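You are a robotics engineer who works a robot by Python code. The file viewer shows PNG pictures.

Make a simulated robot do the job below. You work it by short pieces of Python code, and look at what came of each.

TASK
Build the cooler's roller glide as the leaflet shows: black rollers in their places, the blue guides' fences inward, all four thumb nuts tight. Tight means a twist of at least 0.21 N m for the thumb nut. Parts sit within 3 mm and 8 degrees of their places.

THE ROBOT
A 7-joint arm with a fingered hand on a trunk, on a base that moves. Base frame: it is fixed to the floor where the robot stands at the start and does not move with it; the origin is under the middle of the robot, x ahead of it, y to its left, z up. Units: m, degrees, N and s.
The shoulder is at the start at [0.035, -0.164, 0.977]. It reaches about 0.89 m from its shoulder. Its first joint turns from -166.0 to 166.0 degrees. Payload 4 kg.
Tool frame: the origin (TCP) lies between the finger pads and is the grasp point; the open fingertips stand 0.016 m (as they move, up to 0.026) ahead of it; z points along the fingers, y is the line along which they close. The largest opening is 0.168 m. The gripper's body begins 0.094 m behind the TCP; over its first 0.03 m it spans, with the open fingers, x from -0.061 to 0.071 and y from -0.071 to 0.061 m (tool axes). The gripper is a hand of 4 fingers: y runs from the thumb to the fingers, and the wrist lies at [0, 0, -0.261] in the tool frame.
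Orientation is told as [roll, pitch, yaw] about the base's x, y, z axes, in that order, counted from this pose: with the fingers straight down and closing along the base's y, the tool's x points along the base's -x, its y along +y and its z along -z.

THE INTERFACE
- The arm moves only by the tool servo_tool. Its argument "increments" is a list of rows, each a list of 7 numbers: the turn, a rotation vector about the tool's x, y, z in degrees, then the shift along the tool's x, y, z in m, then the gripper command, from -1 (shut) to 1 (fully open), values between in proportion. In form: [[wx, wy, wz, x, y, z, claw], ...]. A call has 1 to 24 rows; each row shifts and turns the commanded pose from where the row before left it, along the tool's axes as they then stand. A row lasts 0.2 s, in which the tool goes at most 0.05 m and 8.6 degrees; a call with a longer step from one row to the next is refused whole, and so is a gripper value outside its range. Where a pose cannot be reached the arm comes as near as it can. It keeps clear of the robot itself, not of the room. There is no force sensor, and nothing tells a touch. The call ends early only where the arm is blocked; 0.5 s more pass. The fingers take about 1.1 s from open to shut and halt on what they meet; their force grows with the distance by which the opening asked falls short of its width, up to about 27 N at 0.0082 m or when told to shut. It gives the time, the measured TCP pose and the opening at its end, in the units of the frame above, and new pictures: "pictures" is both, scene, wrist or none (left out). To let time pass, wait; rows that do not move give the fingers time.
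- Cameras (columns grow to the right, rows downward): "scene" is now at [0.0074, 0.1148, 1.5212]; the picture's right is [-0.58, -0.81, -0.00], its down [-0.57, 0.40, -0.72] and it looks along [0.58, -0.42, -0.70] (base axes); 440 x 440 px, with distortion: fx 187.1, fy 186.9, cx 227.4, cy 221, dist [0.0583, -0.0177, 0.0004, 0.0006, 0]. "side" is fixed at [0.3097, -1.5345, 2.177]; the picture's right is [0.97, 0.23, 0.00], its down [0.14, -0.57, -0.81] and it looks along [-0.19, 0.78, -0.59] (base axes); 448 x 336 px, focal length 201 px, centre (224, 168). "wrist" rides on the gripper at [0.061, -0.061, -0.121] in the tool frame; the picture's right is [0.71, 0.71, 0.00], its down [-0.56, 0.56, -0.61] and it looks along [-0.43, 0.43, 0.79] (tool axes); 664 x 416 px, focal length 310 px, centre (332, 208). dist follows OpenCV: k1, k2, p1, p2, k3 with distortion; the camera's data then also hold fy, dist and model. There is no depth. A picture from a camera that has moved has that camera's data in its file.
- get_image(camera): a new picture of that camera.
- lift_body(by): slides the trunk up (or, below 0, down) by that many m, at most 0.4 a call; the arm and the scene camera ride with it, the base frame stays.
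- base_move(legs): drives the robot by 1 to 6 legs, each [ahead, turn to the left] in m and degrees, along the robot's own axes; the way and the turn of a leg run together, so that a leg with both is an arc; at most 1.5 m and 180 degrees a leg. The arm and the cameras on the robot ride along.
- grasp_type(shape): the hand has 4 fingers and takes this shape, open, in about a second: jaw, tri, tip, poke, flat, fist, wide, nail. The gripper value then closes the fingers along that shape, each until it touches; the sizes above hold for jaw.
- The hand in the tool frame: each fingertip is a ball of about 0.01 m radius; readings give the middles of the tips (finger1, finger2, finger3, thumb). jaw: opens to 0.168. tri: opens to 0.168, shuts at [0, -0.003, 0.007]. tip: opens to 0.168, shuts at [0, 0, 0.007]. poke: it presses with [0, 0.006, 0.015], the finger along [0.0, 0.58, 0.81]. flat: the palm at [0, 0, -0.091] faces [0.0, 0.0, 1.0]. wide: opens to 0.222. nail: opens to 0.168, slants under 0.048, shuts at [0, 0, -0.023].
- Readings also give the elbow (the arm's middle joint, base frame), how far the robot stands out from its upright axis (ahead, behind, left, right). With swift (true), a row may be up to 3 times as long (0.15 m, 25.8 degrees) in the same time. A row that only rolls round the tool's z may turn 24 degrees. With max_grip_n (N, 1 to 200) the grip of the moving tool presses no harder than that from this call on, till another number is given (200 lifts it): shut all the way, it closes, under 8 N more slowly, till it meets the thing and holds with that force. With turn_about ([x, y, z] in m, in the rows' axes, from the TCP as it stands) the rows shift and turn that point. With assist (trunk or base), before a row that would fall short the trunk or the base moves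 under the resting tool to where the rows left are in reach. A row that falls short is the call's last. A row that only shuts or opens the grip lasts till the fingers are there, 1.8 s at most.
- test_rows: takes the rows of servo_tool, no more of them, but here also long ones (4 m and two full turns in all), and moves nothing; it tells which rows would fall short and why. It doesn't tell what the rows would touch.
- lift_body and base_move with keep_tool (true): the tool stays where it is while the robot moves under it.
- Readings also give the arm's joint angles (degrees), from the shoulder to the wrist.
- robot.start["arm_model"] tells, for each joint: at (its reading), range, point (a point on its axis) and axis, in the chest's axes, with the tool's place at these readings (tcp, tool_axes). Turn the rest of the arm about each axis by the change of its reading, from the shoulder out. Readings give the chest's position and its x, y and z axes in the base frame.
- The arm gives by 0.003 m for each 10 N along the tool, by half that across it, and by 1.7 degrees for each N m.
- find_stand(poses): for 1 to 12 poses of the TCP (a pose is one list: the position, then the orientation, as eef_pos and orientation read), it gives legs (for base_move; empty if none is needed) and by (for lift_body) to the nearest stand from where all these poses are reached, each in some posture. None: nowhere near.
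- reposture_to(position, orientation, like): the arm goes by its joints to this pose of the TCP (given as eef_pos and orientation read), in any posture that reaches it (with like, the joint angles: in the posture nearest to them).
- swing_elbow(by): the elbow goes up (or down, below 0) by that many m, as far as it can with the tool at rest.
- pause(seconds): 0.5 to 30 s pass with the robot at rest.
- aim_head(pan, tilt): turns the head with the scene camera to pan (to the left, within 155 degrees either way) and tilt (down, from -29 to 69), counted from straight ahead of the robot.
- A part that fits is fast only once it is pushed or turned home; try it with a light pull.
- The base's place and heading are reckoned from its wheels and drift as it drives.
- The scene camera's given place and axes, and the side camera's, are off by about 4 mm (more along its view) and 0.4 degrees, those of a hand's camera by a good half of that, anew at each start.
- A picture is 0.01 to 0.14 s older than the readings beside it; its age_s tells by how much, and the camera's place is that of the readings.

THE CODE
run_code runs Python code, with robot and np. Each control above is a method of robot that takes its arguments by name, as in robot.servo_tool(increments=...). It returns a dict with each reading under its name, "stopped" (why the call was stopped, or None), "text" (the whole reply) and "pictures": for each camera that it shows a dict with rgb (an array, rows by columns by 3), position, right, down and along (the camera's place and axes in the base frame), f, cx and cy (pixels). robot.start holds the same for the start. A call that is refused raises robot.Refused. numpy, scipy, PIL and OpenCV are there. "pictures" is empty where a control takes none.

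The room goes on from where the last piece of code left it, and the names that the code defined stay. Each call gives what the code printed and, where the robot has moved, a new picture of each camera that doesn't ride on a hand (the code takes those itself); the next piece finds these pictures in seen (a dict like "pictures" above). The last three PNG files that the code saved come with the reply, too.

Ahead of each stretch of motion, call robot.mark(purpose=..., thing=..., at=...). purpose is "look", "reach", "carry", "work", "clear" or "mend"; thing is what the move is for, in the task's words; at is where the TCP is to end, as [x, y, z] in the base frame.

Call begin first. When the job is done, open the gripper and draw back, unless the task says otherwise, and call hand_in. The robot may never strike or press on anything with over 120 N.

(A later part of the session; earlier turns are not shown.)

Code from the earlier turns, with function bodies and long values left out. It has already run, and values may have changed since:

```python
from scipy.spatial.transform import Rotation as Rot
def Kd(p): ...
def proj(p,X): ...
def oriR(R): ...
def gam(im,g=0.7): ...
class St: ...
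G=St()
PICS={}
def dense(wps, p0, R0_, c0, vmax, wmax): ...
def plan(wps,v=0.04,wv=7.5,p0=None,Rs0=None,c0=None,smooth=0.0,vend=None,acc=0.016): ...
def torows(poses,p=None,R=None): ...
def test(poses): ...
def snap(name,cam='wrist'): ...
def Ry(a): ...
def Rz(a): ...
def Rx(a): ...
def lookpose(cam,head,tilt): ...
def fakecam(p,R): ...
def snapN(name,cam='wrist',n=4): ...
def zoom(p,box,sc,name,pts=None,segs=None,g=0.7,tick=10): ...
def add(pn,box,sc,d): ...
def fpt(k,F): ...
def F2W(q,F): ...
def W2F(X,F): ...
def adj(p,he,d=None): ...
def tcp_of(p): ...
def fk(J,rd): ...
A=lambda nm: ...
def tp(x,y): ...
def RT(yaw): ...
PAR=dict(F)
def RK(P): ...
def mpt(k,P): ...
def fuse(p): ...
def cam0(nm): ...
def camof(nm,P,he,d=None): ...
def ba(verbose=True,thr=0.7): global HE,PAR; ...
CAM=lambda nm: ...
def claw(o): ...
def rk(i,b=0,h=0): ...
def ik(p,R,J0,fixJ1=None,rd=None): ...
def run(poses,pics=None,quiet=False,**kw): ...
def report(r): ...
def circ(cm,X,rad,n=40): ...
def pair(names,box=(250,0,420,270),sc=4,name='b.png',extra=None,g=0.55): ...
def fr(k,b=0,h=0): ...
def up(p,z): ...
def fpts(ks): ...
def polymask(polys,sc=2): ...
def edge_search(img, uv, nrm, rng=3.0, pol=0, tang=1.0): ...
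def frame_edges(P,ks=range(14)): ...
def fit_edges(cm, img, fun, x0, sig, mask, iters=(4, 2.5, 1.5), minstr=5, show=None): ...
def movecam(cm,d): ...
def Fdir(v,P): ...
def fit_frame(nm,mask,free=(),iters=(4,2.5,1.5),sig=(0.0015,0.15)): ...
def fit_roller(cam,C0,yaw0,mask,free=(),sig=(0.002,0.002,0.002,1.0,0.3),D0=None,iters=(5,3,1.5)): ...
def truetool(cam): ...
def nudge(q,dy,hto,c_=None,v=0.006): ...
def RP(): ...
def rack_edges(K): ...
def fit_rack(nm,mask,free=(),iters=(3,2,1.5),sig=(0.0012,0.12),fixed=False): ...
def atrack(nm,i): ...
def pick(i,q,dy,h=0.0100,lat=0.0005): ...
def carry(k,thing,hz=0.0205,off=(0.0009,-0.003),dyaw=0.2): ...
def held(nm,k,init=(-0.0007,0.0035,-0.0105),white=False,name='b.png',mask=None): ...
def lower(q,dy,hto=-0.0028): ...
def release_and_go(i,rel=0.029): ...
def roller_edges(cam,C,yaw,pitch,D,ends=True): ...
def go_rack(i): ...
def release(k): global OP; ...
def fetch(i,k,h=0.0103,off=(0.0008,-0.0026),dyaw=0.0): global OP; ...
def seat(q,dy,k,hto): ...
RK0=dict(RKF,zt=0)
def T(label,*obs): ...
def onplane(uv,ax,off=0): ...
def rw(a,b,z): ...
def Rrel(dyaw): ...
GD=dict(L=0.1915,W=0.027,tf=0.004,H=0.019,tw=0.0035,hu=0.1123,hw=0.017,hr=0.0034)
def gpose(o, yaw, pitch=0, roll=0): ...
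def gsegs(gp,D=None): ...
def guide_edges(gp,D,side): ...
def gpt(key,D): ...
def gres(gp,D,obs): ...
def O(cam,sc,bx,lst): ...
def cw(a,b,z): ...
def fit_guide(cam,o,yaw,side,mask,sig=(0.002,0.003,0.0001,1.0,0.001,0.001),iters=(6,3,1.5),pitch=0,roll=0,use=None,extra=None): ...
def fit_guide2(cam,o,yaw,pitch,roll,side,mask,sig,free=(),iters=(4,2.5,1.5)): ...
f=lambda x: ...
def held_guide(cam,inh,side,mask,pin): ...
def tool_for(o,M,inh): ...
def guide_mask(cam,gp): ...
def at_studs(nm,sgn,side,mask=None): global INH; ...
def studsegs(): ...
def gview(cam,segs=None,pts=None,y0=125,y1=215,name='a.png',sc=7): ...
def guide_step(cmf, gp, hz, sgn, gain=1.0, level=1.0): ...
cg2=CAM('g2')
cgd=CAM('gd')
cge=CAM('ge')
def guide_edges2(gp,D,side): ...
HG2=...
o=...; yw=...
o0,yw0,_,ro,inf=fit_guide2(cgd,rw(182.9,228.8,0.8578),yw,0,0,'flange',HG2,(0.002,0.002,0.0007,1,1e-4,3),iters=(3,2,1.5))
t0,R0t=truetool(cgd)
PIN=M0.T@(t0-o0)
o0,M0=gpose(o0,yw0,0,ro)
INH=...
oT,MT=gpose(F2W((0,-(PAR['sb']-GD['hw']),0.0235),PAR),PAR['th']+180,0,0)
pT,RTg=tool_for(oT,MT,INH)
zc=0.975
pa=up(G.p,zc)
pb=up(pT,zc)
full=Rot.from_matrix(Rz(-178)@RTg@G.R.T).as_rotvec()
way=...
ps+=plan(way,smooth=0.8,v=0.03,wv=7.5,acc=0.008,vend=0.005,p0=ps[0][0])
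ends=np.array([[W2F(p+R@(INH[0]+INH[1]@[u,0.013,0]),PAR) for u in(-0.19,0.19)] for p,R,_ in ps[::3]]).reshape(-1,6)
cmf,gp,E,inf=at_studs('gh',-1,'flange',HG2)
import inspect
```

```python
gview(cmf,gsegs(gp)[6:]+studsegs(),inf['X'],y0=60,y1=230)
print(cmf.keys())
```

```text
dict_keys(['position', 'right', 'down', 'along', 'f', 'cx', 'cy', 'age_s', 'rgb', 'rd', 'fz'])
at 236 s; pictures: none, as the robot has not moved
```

View /workdir/runs/start0/a.png

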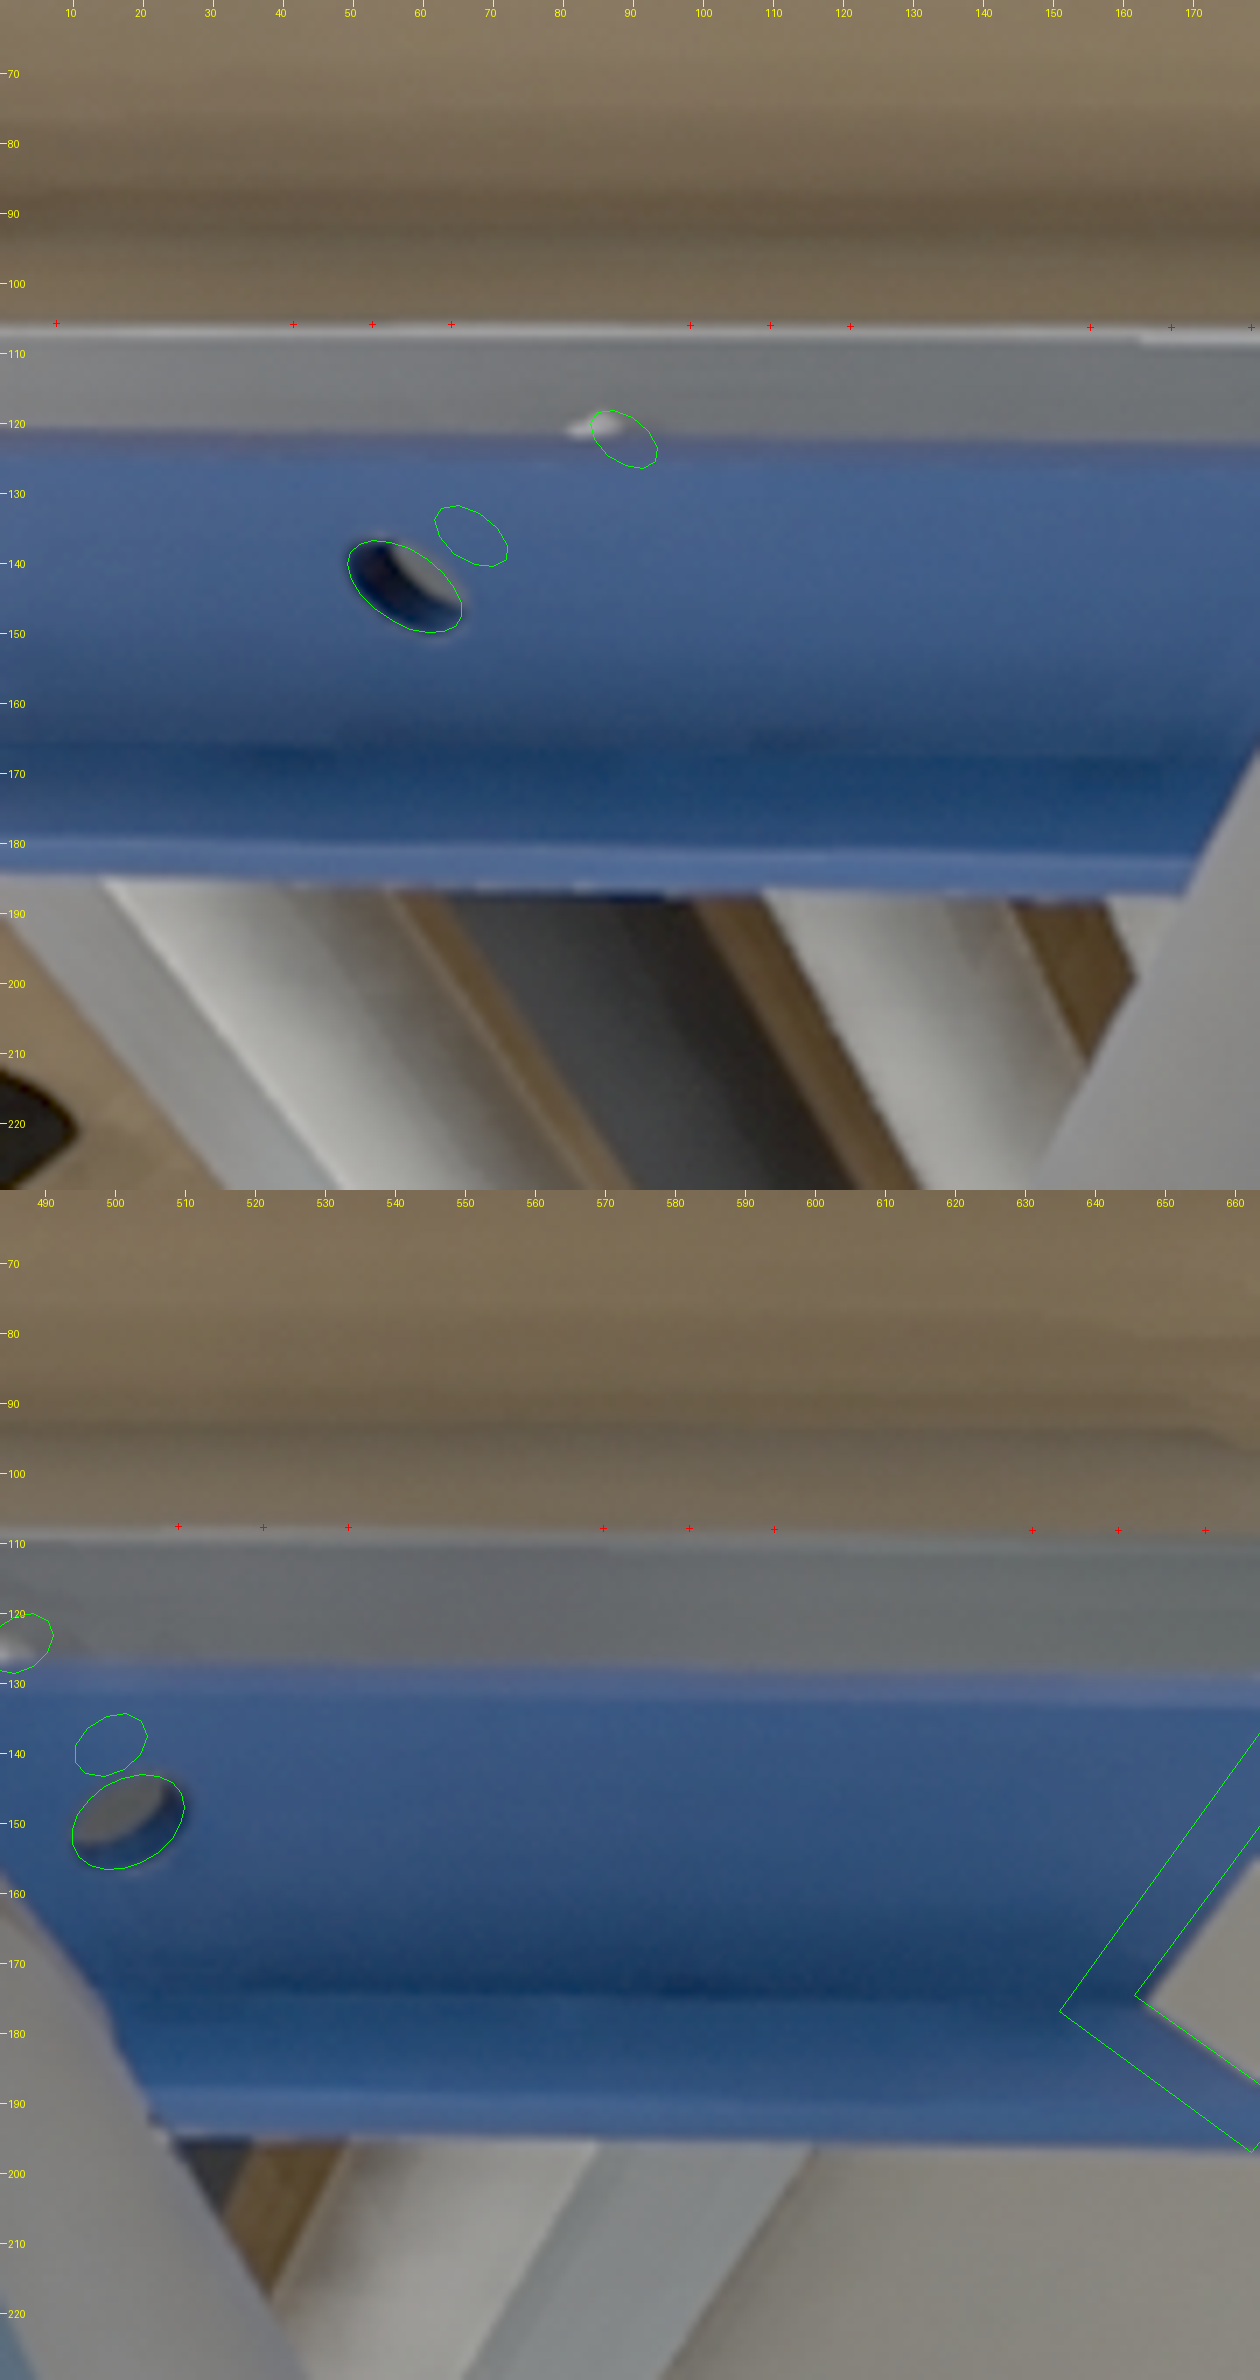

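```python
import dis, os
p1,R1=guide_step(cmf,gp,0.0198,-1)
print((p1-G.p)*1000, oriR(R1), oriR(G.R))
robot.mark(purpose='carry',thing='blue guide',at=[float(p1[0]),float(p1[1]),float(p1[2]-0.02)])
r=run(plan([(p1,R1)],v=0.002,wv=0.5,acc=0.002))
snapN('gi',n=3)
cmf,gp,E,inf=at_studs('gi',-1,'flange',HG2)
gview(cmf,gsegs(gp)[6:]+studsegs(),inf['X'],y0=95,y1=175)
```

```text
[-1.2798  1.7195 -1.3111] [ -0.7388  -1.5478 -61.0239] [ -0.4762  -1.2882 -61.3221]
t 236.4 pos [0.6242, -0.0308, 0.9305] open 0.0112 err mm [ 1.7 -0.2 -0.3] fk [ 1.2 -0.5 -0.2] deg [ 0.33 -0.15 -0.51] J [24.1, -92.0, 28.9, 83.2, 3.5, 68.4, 1.4] ch [0.1189, -0.0834, 1.0536]  
   guide fit: pinch shift [ 0.02 -0.04 -0.03] ypr [179.66  -0.36   0.03] n 100 mad 0.12
gi frame fit n 41 mad 0.26 d mm [ 0.03 -2.8  -1.38] deg [-0.    0.02  0.03] {}
   guide fit: pinch shift [ 0.02 -0.04 -0.03] ypr [179.69  -0.35   0.06] n 100 mad 0.12
   holes vs studs (left,right) mm [ 0.62  0.88 21.1 ] [ 0.42 -0.34 19.73]
at 236 s; pictures: scene, side, a.png
```

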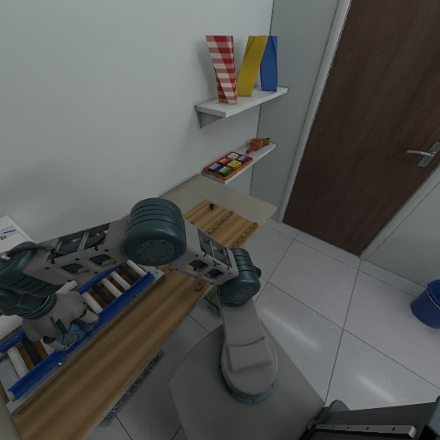

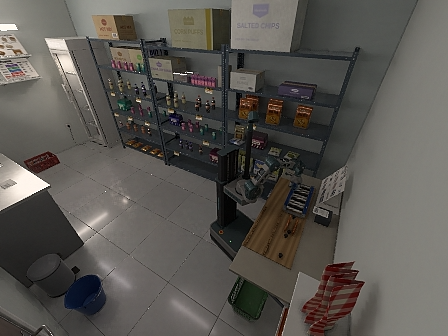

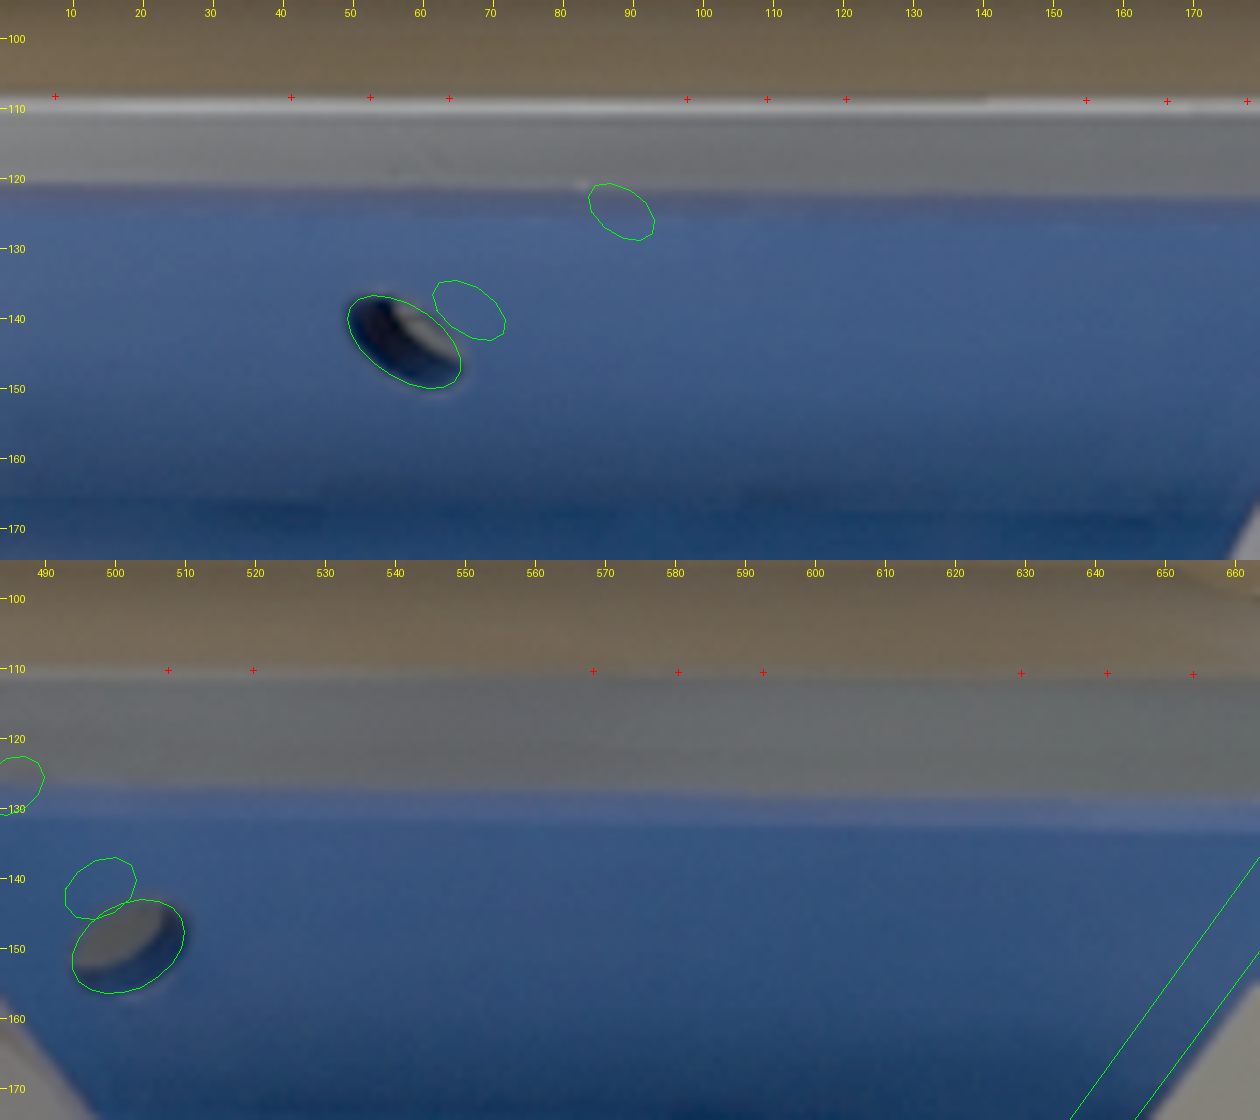

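```python
p1,R1=guide_step(cmf,gp,0.0195,-1,gain=0.8,level=0.5)
print((p1-G.p)*1000, oriR(R1), oriR(G.R))
p2=up(p1,p1[2]-0.008) if False else p1-np.array([0,0,0.008])
ps=plan([(p1,R1)],v=0.002,wv=0.5,acc=0.002)
ps+= [(p1-np.array([0,0,z]),R1,G.c) for z in (0.0,0.002,0.004,0.006,0.008)]
r=run(ps)
snapN('gj',n=3)
cmf,gp,E,inf=at_studs('gj',-1,'flange',HG2)
gview(cmf,gsegs(gp)[6:]+studsegs(),inf['X'],y0=95,y1=175)
```

```text
[-0.1755  0.6293 -1.0074] [ -0.8636  -1.6698 -60.7701] [ -0.7388  -1.5478 -61.0239]
t 238.1 pos [0.6261, -0.0293, 0.9273] open 0.012 err mm [3.8 0.7 5.5] fk [ 1.6 -1.1  3.4] deg [-0.    0.05 -0.31] J [23.6, -91.8, 29.6, 83.3, 4.2, 68.1, 0.6] ch [0.1185, -0.0837, 1.0537]  
   guide fit: pinch shift [ 0.01 -0.36  0.19] ypr [180.1    0.28   4.97] n 103 mad 0.1
gj frame fit n 33 mad 0.23 d mm [-0.26 -0.06 -0.22] deg [0.   0.01 0.  ] {}
   guide fit: pinch shift [ 0.01 -0.36  0.19] ypr [180.11   0.28   4.98] n 103 mad 0.1
   holes vs studs (left,right) mm [-1.6  -1.18 18.14] [-1.8  -0.76 19.22]
at 238 s; pictures: scene, side, a.png
```

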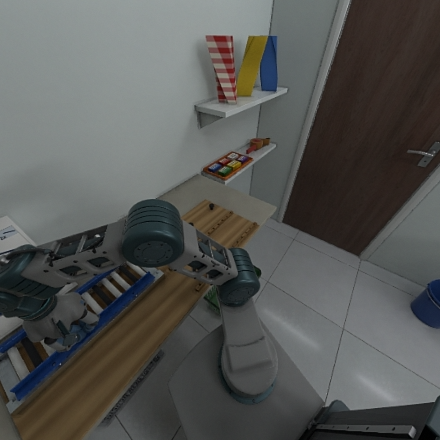

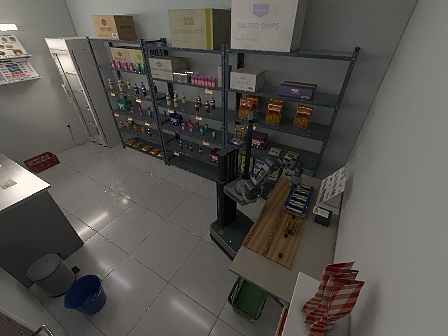

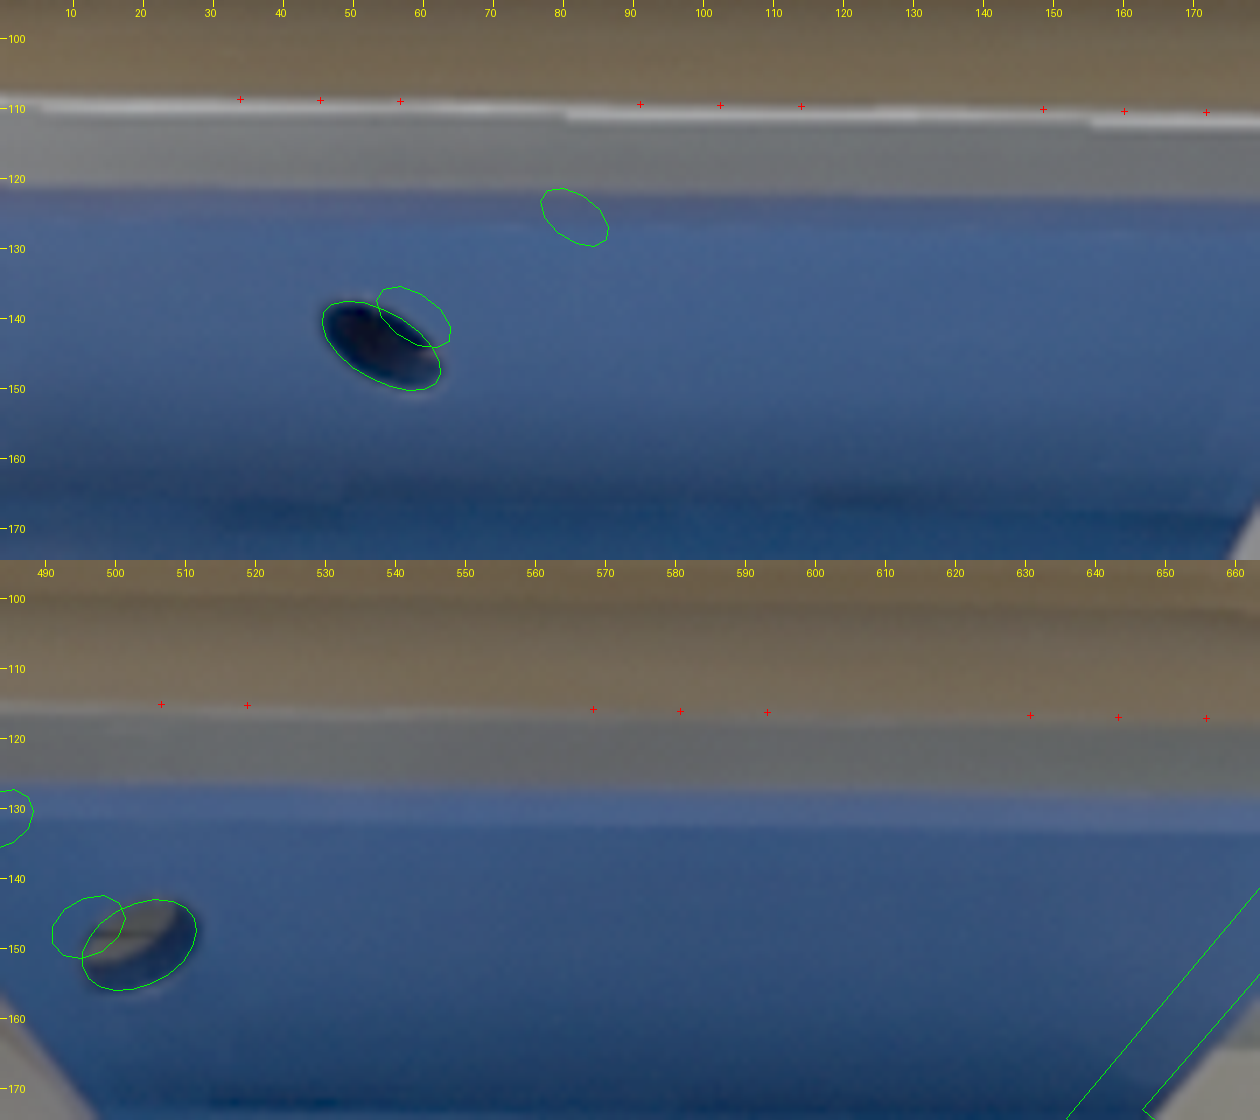

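```python
robot.mark(purpose='mend',thing='blue guide',at=[float(v) for v in p1])
r=run([(p1-np.array([0,0,z]),R1,G.c) for z in (0.005,0.002,0.0,0.0)])
snapN('gk',n=4)
cmf,gp,E,inf=at_studs('gk',-1,'flange',HG2)
gview(cmf,gsegs(gp)[6:]+studsegs(),inf['X'],y0=95,y1=175)
zoom(cmf,(0,0,664,416),2,'b.png',pts=inf['X'],segs=gsegs(gp)[6:]+studsegs(),g=0.6,tick=50)
```

```text
t 239.5 pos [0.6251, -0.0303, 0.9291] open 0.0118 err mm [ 2.8 -0.3 -0.7] fk [ 1.1 -0.3 -0.4] deg [-0.08  0.05 -0.18] J [23.3, -91.7, 29.0, 83.3, 4.5, 68.7, 0.4] ch [0.119, -0.0834, 1.0536]  
   guide fit: pinch shift [ 0.    0.02 -0.37] ypr [180.1    0.04   3.84] n 99 mad 0.11
gk frame fit n 42 mad 0.11 d mm [-0.08 -2.53 -1.91] deg [ 0.01  0.01 -0.03] {}
   guide fit: pinch shift [ 0.    0.02 -0.37] ypr [180.07   0.04   3.86] n 99 mad 0.11
   holes vs studs (left,right) mm [ 0.13 -0.92 19.58] [-0.07 -0.66 19.72]
at 239 s; pictures: scene, side, a.png, b.png
```

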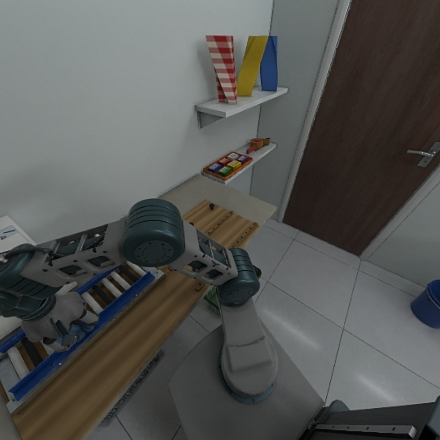

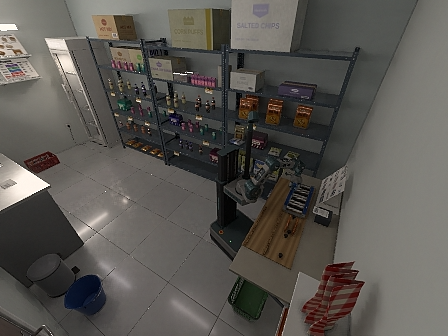

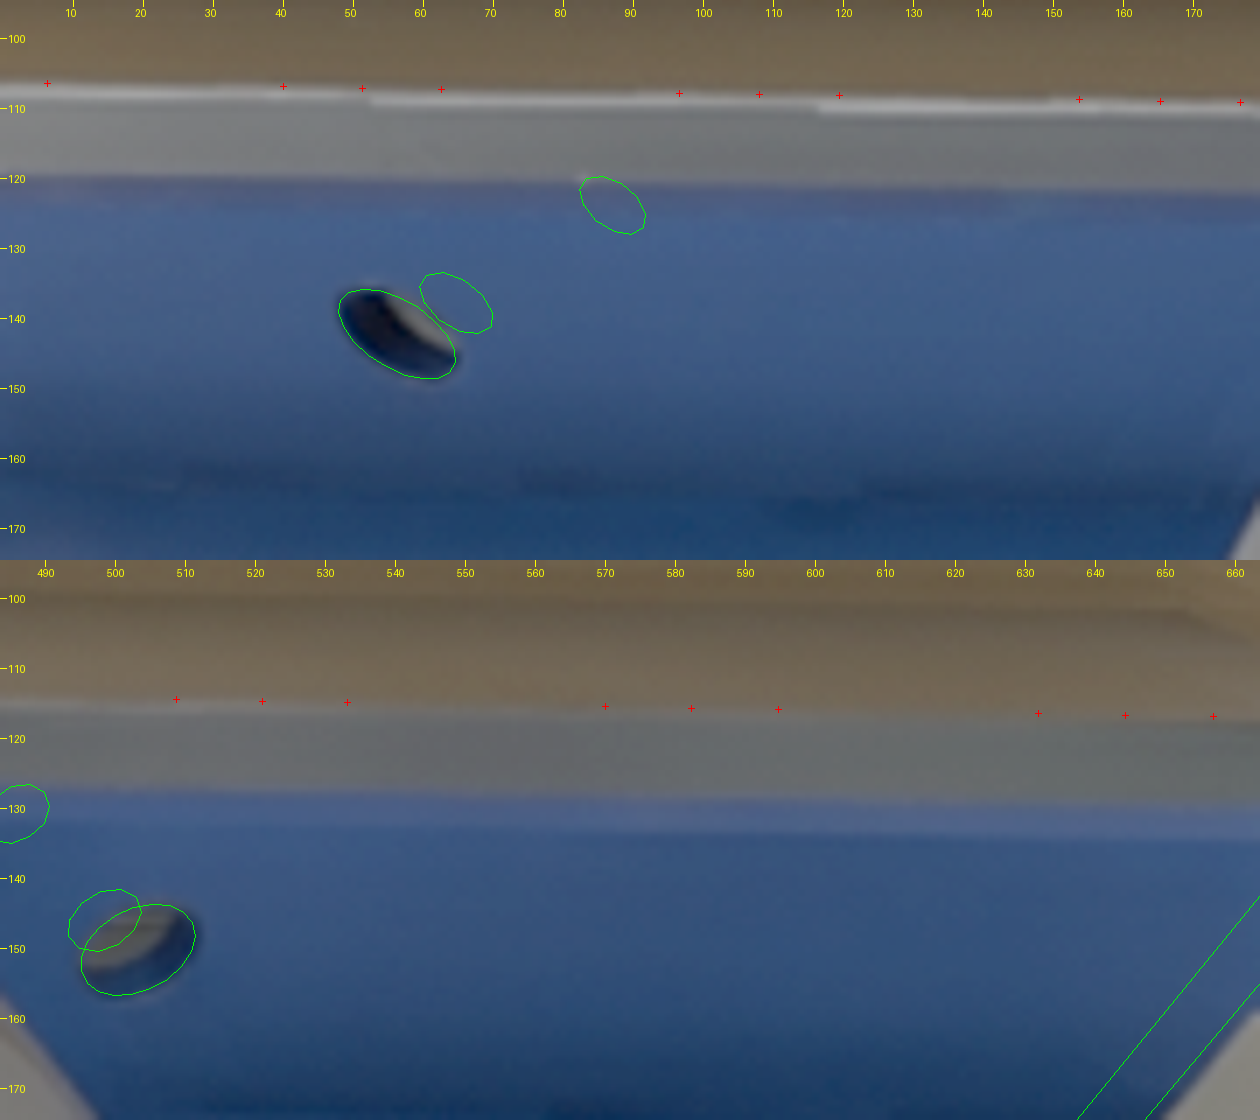

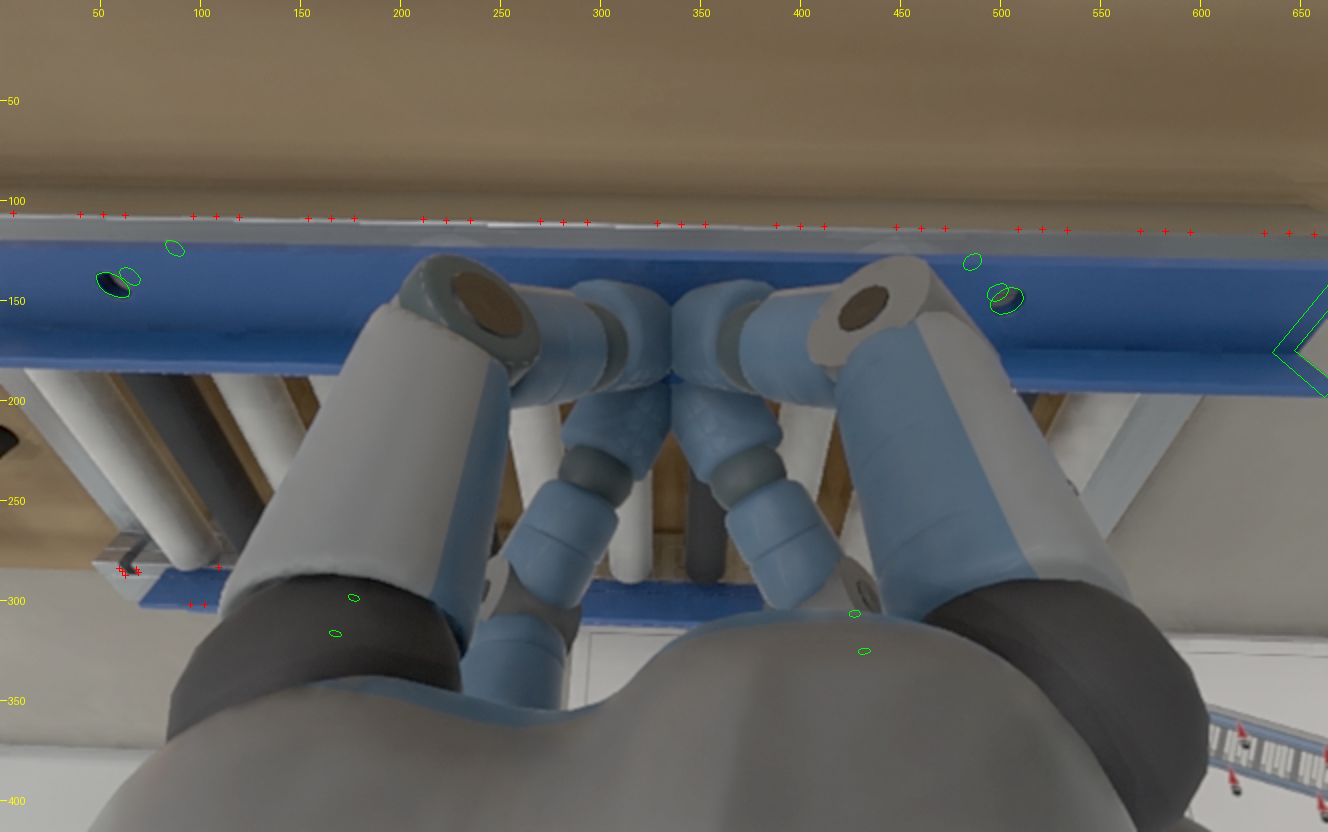

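```python
from PIL import Image, ImageDraw
def tile(items,name,sc=16):
    ims=[]
    for nm,box in items:
        a=PICS[nm]['rgb'] if isinstance(PICS[nm],dict) else CAM(nm)['rgb']
        a=np.asarray(a,float)[box[1]:box[3],box[0]:box[2]]
        lo,hi=np.percentile(a,1),np.percentile(a,99.8)
        a=np.clip((a-lo)/(hi-lo),0,1)*255
        ims.append(np.array(Image.fromarray(a.astype(np.uint8)).resize((a.shape[1]*sc,a.shape[0]*sc),Image.BICUBIC)))
    h=len(ims)//2
    Image.fromarray(np.concatenate([np.concatenate(ims[:h],1),np.concatenate(ims[h:],1)],0)).save(name)
tile([(n,(44,130,70,156)) for n in ('gh','gi','gj','gk')]+[(n,(489,137,515,163)) for n in ('gh','gi','gj','gk')],'a.png',12)
zoom(cmf,(0,170,150,320),7,'b.png',pts=inf['X'],g=0.7)
zoom(cmf,(500,170,650,320),7,'c.png',pts=inf['X'],g=0.7)
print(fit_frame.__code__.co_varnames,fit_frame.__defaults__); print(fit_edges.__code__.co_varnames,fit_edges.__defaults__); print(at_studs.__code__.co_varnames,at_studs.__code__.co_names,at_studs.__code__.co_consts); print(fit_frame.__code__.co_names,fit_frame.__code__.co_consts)
print(PAR,GD)
```

```text
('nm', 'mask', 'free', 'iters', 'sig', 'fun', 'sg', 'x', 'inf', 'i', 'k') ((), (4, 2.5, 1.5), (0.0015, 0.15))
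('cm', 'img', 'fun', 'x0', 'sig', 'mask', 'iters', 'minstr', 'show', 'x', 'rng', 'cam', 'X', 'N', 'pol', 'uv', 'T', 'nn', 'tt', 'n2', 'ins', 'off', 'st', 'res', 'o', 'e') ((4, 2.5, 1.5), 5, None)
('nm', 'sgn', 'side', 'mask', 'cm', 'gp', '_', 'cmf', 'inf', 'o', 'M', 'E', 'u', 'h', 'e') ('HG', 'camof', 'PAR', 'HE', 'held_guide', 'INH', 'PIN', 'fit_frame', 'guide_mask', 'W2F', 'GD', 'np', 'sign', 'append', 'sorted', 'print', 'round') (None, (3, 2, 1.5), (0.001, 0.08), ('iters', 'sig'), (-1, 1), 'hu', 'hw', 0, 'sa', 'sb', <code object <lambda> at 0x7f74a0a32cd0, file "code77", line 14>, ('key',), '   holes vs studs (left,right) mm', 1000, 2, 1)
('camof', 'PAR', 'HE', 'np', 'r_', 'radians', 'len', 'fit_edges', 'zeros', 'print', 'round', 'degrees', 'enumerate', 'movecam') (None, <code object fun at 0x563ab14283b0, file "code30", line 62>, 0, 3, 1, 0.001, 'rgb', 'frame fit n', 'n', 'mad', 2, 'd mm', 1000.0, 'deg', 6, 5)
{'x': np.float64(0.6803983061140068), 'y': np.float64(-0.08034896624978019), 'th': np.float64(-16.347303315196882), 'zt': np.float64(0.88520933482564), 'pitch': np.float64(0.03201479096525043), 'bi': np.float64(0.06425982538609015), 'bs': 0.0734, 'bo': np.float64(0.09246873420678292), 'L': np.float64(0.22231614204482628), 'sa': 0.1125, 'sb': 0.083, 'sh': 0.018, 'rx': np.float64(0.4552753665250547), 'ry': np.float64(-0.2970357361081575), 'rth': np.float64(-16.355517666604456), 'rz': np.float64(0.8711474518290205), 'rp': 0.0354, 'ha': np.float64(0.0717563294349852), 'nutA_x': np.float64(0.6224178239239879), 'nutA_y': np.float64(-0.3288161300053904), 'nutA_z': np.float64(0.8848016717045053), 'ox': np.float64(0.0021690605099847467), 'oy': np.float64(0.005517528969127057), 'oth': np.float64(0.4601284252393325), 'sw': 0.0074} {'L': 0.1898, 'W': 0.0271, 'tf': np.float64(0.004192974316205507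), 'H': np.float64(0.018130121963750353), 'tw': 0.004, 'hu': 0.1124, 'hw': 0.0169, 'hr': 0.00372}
at 239 s; pictures: a.png, b.png, c.png
```

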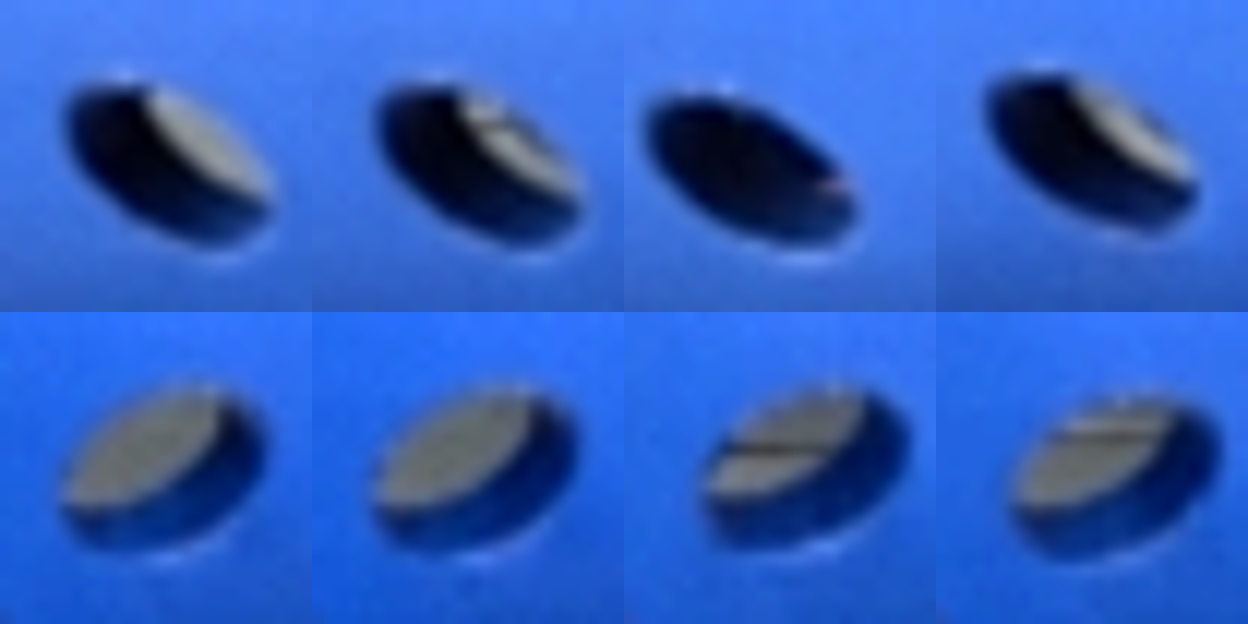

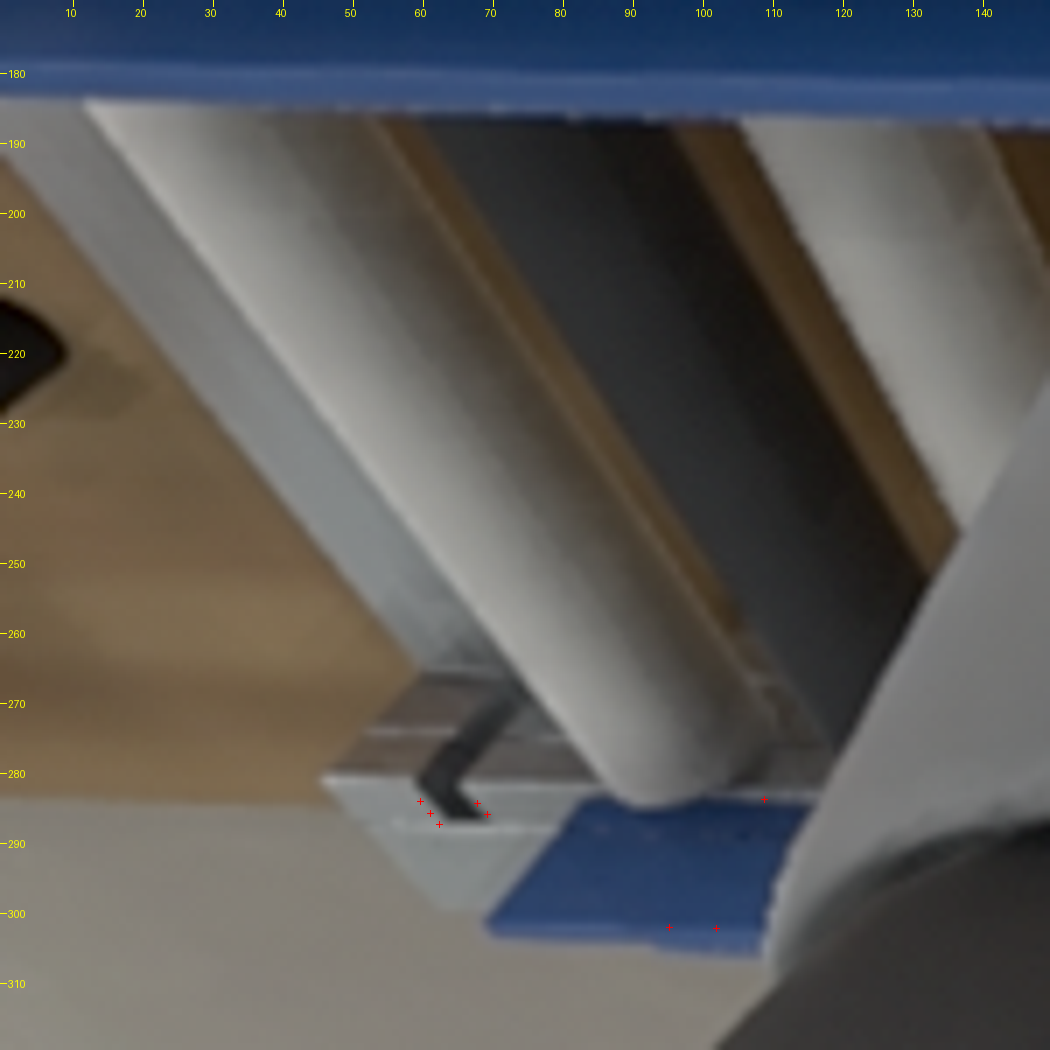

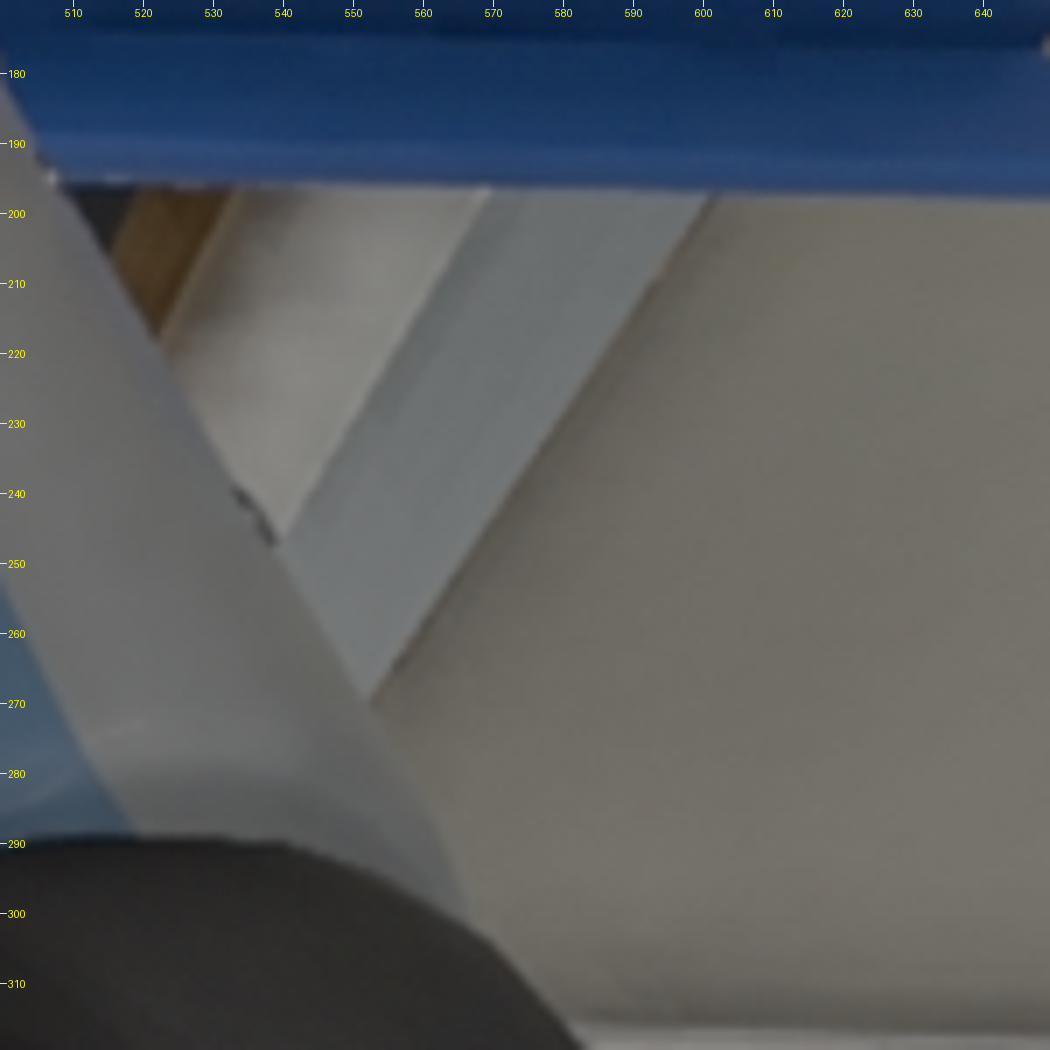

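```python
from scipy.ndimage import map_coordinates, gaussian_filter1d
from scipy.optimize import least_squares
from scipy.spatial.transform import Rotation as Rot
def mv(cam,x):
    c2=dict(cam); Rm=Rot.from_rotvec(x[3:6]).as_matrix()
    c2['position']=np.array(cam['position'])+x[:3]
    for k in ('right','down','along'): c2[k]=Rm@np.array(cam[k])
    return c2
def prof(img,u,n,t,rng,w=2):
    s=np.arange(-rng-2,rng+2.01,0.25); out=0
    for k in range(-w,w+1):
        P=u[None]+s[:,None]*n[None]+k*t[None]
        out=out+np.stack([map_coordinates(img[...,ch],[P[:,1],P[:,0]],order=1,mode='nearest') for ch in range(3)],1)
    return s,out/(2*w+1)
def findedge(img,u,n,t,rng,kind,w=2):
    s,pr=prof(img,u,n,t,rng,w)
    if kind=='e': v=np.linalg.norm(gaussian_filter1d(pr,2,axis=0,order=1),axis=1)*4
    elif kind=='c':
        ch=pr[:,0]-pr[:,2]; v=np.abs(gaussian_filter1d(ch,2,order=1))*4
    elif kind=='b': v=-gaussian_filter1d(pr.mean(1),3,order=2)*16
    elif kind=='d': v=gaussian_filter1d(pr.mean(1),3,order=2)*16
    m=np.abs(s)<=rng; v=np.where(m,v,-1e9); i=int(np.argmax(v))
    if abs(s[i])>rng-0.3: return None
    dd=0.5*(v[i-1]-v[i+1])/(v[i-1]-2*v[i]+v[i+1]-1e-9)
    return s[i]+0.25*dd,v[i]
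def segfit(cam,segs,sig=(0.003,0.1),rngs=(4,2.5,2),verbose=True):
    img=np.asarray(cam['rgb'],float); x=np.zeros(6)
    for rng in rngs:
        c2=mv(cam,x); obs=[]
        for j,(A,B,n,kind,wt) in enumerate(segs):
            for f in (np.linspace(0,1,n) if n>1 else [0.5]):
                X=A+(B-A)*f; u=np.ravel(proj(c2,X[None])); u2=np.ravel(proj(c2,(X+(B-A)*0.01)[None]))
                if not(3<u[0]<660 and 3<u[1]<412): continue
                t=(u2-u)/np.linalg.norm(u2-u); nn=np.array([-t[1],t[0]])
                e=findedge(img,u,nn,t,rng,kind,w=2 if n>1 else 1)
                if e is None or e[1]<1.0: continue
                obs.append((X,u+e[0]*nn,nn,wt,j))
        Xs=np.array([o[0] for o in obs]);U=np.array([o[1] for o in obs]);N=np.array([o[2] for o in obs]);Wt=np.array([o[3] for o in obs]);J=np.array([o[4] for o in obs])
        def res(x): return np.r_[((proj(mv(cam,x),Xs)-U)*N).sum(1)*Wt/0.5,x[:3]/sig[0],x[3:]/np.radians(sig[1])]
        x=least_squares(res,x,loss='soft_l1',x_scale=1e-3).x
    e=((proj(mv(cam,x),Xs)-U)*N).sum(1)
    if verbose: print('segfit d mm',np.round(x[:3]*1e3,2),'deg',np.round(np.degrees(x[3:]),2),' res',[ (j,int((J==j).sum()),round(float(np.median(e[J==j])),2)) for j in sorted(set(J))])
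    return mv(cam,x),Xs,U
Fq=lambda a,b,h: np.ravel(F2W(np.array([a,b,h]),PAR))
print(Fq(0,0,0),Fq(0.1,0,0),Fq(0,0.1,0))
L_=PAR['L'];bo=PAR['bo'];bi=PAR['bi']
def nearsegs(hc=-0.0154):
    return [(Fq(-0.2,-bo,0),Fq(-0.06,-bo,0),8,'b',0.5),(Fq(0.06,-bo,0),Fq(0.15,-bo,0),8,'b',0.5),
      (Fq(L_,-0.025,hc),Fq(L_,0.055,hc),8,'c',1),(Fq(-L_,-0.025,hc),Fq(-L_,0.055,hc),8,'c',1),
      (Fq(0.213,bi,0),Fq(0.219,bi,0),2,'b',1),(Fq(0.192,bi,0),Fq(0.200,bi,0),2,'b',1),(Fq(L_,bi+0.004,0),Fq(L_,bo-0.004,0),3,'e',0.5),(Fq(L_,bi,-0.003),Fq(L_,bi,-0.013),3,'e',0.7)]
def holes_vs(cam0,camf,gp):
    # guide pose gp is expressed with cam0; move it rigidly with the camera
    R0=np.array([cam0[k] for k in('right','down','along')]).T; R1_=np.array([camf[k] for k in('right','down','along')]).T
    Rm=R1_@R0.T; return (np.array(camf['position'])+Rm@(gp[0]-np.array(cam0['position'])),Rm@gp[1])
for nm in ('gh','gi','gj','gk'):
    cmf_,gp_,E_,inf_=at_studs(nm,-1,'flange',HG2)
    c2,Xs,U=segfit(cmf_,nearsegs())
    g2=holes_vs(cmf_,c2,gp_)
    for u in (-1,1):
        h=g2[0]+g2[1]@np.array([u*GD['hu'],GD['hw'],0]); q=np.ravel(W2F(h,PAR)); print('     hole',np.round((q-[np.sign(q[0])*PAR['sa'],-PAR['sb'],0])*1e3,2),end='')
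    print('  seam y',np.round(proj(c2,np.array([Fq(0.132,-0.0734,0),Fq(-0.126,-0.0734,0)])),1).tolist())
```

```text
[ 0.6804 -0.0803  0.8852] [ 0.6523 -0.1763  0.8852] [ 0.7764 -0.1085  0.8852]
   guide fit: pinch shift [0.01 0.33 0.14] ypr [179.73  -0.34   0.11] n 100 mad 0.12
gh frame fit n 43 mad 0.18 d mm [ 0.28 -1.59 -1.1 ] deg [ 0.01  0.01 -0.02] {}
   guide fit: pinch shift [0.01 0.33 0.15] ypr [179.7   -0.35   0.13] n 100 mad 0.12
   holes vs studs (left,right) mm [ 1.12  2.13 21.6 ] [ 0.92  0.96 20.22]
segfit d mm [-1.27 -2.03 -0.3 ] deg [-0.12 -0.02  0.01]  res [(np.int64(0), 7, -0.1), (np.int64(1), 8, 0.09), (np.int64(2), 7, -0.08), (np.int64(3), 1, 0.17), (np.int64(4), 1, -0.25), (np.int64(5), 2, -0.52), (np.int64(7), 1, -1.22)]
     hole [ 3.47  0.48 20.25]     hole [ 3.67  1.59 21.23]  seam y [[69.2, 138.3], [509.6, 141.6]]
   guide fit: pinch shift [0.01 0.02 0.03] ypr [179.65  -0.34  -0.02] n 100 mad 0.12
gi frame fit n 41 mad 0.26 d mm [ 0.03 -2.8  -1.38] deg [-0.    0.02  0.03] {}
   guide fit: pinch shift [0.01 0.02 0.03] ypr [179.68  -0.33   0.01] n 100 mad 0.12
   holes vs studs (left,right) mm [ 0.59  0.91 21.06] [ 0.38 -0.36 19.76]
segfit d mm [-0.83 -0.12  1.05] deg [ 0.05 -0.01 -0.1 ]  res [(np.int64(0), 8, 0.07), (np.int64(1), 8, 0.01), (np.int64(2), 7, -0.06), (np.int64(3), 1, -0.06), (np.int64(4), 1, 0.11), (np.int64(5), 2, -0.11), (np.int64(7), 1, -1.23)]
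     hole [ 0.73 -1.39 20.68]     hole [ 0.94  0.26 22.17]  seam y [[66.7, 141.0], [503.3, 142.9]]
   guide fit: pinch shift [ 0.01 -0.36  0.2 ] ypr [180.1    0.29   4.9 ] n 103 mad 0.1
gj frame fit n 33 mad 0.23 d mm [-0.26 -0.06 -0.22] deg [0.   0.01 0.  ] {}
   guide fit: pinch shift [ 0.01 -0.36  0.2 ] ypr [180.1    0.29   4.91] n 103 mad 0.1
   holes vs studs (left,right) mm [-1.63 -1.17 18.11] [-1.83 -0.77 19.25]
segfit d mm [-0.94 -2.53 -0.65] deg [ 0.01  0.01 -0.04]  res [(np.int64(0), 7, -0.0), (np.int64(1), 8, -0.02), (np.int64(2), 6, -0.02), (np.int64(4), 1, -0.14), (np.int64(5), 2, 0.15), (np.int64(7), 2, 0.04)]
     hole [ 0.9  -1.1  18.56]     hole [ 1.1  -1.33 17.45]  seam y [[61.4, 141.8], [507.8, 148.8]]
   guide fit: pinch shift [-0.    0.02 -0.36] ypr [180.09   0.05   3.76] n 99 mad 0.11
gk frame fit n 42 mad 0.11 d mm [-0.08 -2.53 -1.91] deg [ 0.01  0.01 -0.03] {}
   guide fit: pinch shift [-0.    0.02 -0.36] ypr [180.06   0.05   3.78] n 99 mad 0.11
   holes vs studs (left,right) mm [ 0.1  -0.9  19.55] [-0.1  -0.66 19.74]
segfit d mm [-1.3  -0.28  1.54] deg [ 0.   -0.01 -0.04]  res [(np.int64(0), 7, 0.05), (np.int64(1), 8, 0.0), (np.int64(2), 7, -0.05), (np.int64(4), 1, -0.21), (np.int64(5), 2, -0.11), (np.int64(7), 1, -1.28)]
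     hole [ 0.57 -1.92 21.27]     hole [ 0.77 -1.98 21.11]  seam y [[66.8, 139.6], [504.0, 147.5]]
at 239 s; pictures: none, as the robot has not moved
```

```python
import io,contextlib
def quiet(f,*a,**k):
    with contextlib.redirect_stdout(io.StringIO()): return f(*a,**k)
def nearsegs(hc=-0.0154):
    return [(Fq(-0.2,-bo,0),Fq(-0.06,-bo,0),8,'b',0.5),(Fq(0.06,-bo,0),Fq(0.15,-bo,0),8,'b',0.5),
      (Fq(L_,-0.025,hc),Fq(L_,0.055,hc),8,'c',1),(Fq(-L_,-0.015,hc),Fq(-L_,0.050,hc),8,'e',1),
      (Fq(0.213,bi,0),Fq(0.219,bi,0),2,'b',1),(Fq(0.192,bi,0),Fq(0.200,bi,0),2,'b',1),(Fq(L_,bi+0.004,0),Fq(L_,bo-0.004,0),3,'e',0.5),(Fq(L_,bi,-0.003),Fq(L_,bi,-0.013),3,'e',0.7)]
def studs2(nm,show=False):
    cmf_,gp_,E_,inf_=quiet(at_studs,nm,-1,'flange',HG2)
    c2,Xs,U=segfit(cmf_,nearsegs(),rngs=(4,3,2))
    g2=holes_vs(cmf_,c2,gp_); out=[]
    for u in (-1,1):
        h=g2[0]+g2[1]@np.array([u*GD['hu'],GD['hw'],0]); q=np.ravel(W2F(h,PAR)); e=q-[np.sign(q[0])*PAR['sa'],-PAR['sb'],0]; out.append(e); print('     hole a=%+.2f'%q[0],np.round(e*1e3,2),end='')
    print('  seam y',np.round(proj(c2,np.array([Fq(0.132,-0.0734,0),Fq(-0.126,-0.0734,0)])),1).tolist(),' cam',np.round(np.ravel(W2F(c2['position'],PAR))*1e3,1))
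    return c2,g2,out,Xs
for nm in ('gh','gi','gj','gk'): c2,g2,E2,Xs=studs2(nm)
sg=[np.array([A,B]) for A,B,*_ in nearsegs()]
zoom(c2,(0,170,150,320),7,'b.png',pts=Xs,g=0.7)
zoom(c2,(500,170,650,320),7,'c.png',pts=Xs,g=0.7)
```

```text
segfit d mm [-1.54  0.1   2.65] deg [0.1  0.03 0.02]  res [(np.int64(0), 8, -0.08), (np.int64(1), 8, -0.36), (np.int64(2), 7, 0.01), (np.int64(3), 6, -0.1), (np.int64(4), 1, 0.56), (np.int64(5), 2, 0.4)]
     hole a=+0.11 [ 0.98 -0.63 22.61]     hole a=-0.11 [ 1.19  0.47 24.28]  seam y [[68.6, 138.4], [502.2, 141.0]]  cam [ -30.5 -155.8  168.4]
segfit d mm [-1.08  0.65  2.92] deg [ 0.23  0.03 -0.07]  res [(np.int64(0), 8, 0.1), (np.int64(1), 8, -0.18), (np.int64(2), 7, -0.0), (np.int64(3), 7, -0.06), (np.int64(4), 1, 0.43), (np.int64(5), 2, 0.3)]
     hole a=+0.11 [-0.42 -1.99 22.05]     hole a=-0.11 [-0.21 -0.43 24.14]  seam y [[66.8, 141.0], [499.3, 142.5]]  cam [ -31.7 -156.9  168.1]
segfit d mm [-1.26 -1.4   1.41] deg [ 0.2   0.02 -0.02]  res [(np.int64(0), 8, 0.09), (np.int64(1), 8, -0.3), (np.int64(2), 6, 0.09), (np.int64(3), 7, 0.02), (np.int64(4), 2, 0.35), (np.int64(5), 2, 0.66), (np.int64(7), 1, 0.83)]
     hole a=+0.11 [-0.59 -1.85 20.1 ]     hole a=-0.11 [-0.39 -2.13 19.68]  seam y [[61.3, 141.8], [502.9, 148.2]]  cam [ -32.8 -156.7  163.1]
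segfit d mm [-1.25 -0.57  1.16] deg [-0.02 -0.01 -0.04]  res [(np.int64(0), 7, 0.05), (np.int64(1), 8, 0.08), (np.int64(2), 7, -0.06), (np.int64(3), 6, 0.08), (np.int64(4), 1, -0.3), (np.int64(5), 2, -0.22), (np.int64(7), 1, -1.09)]
     hole a=+0.11 [ 0.88 -1.76 20.98]     hole a=-0.11 [ 1.09 -1.83 20.68]  seam y [[66.9, 139.6], [505.0, 147.6]]  cam [ -31.8 -157.1  164.6]
at 239 s; pictures: b.png, c.png
```

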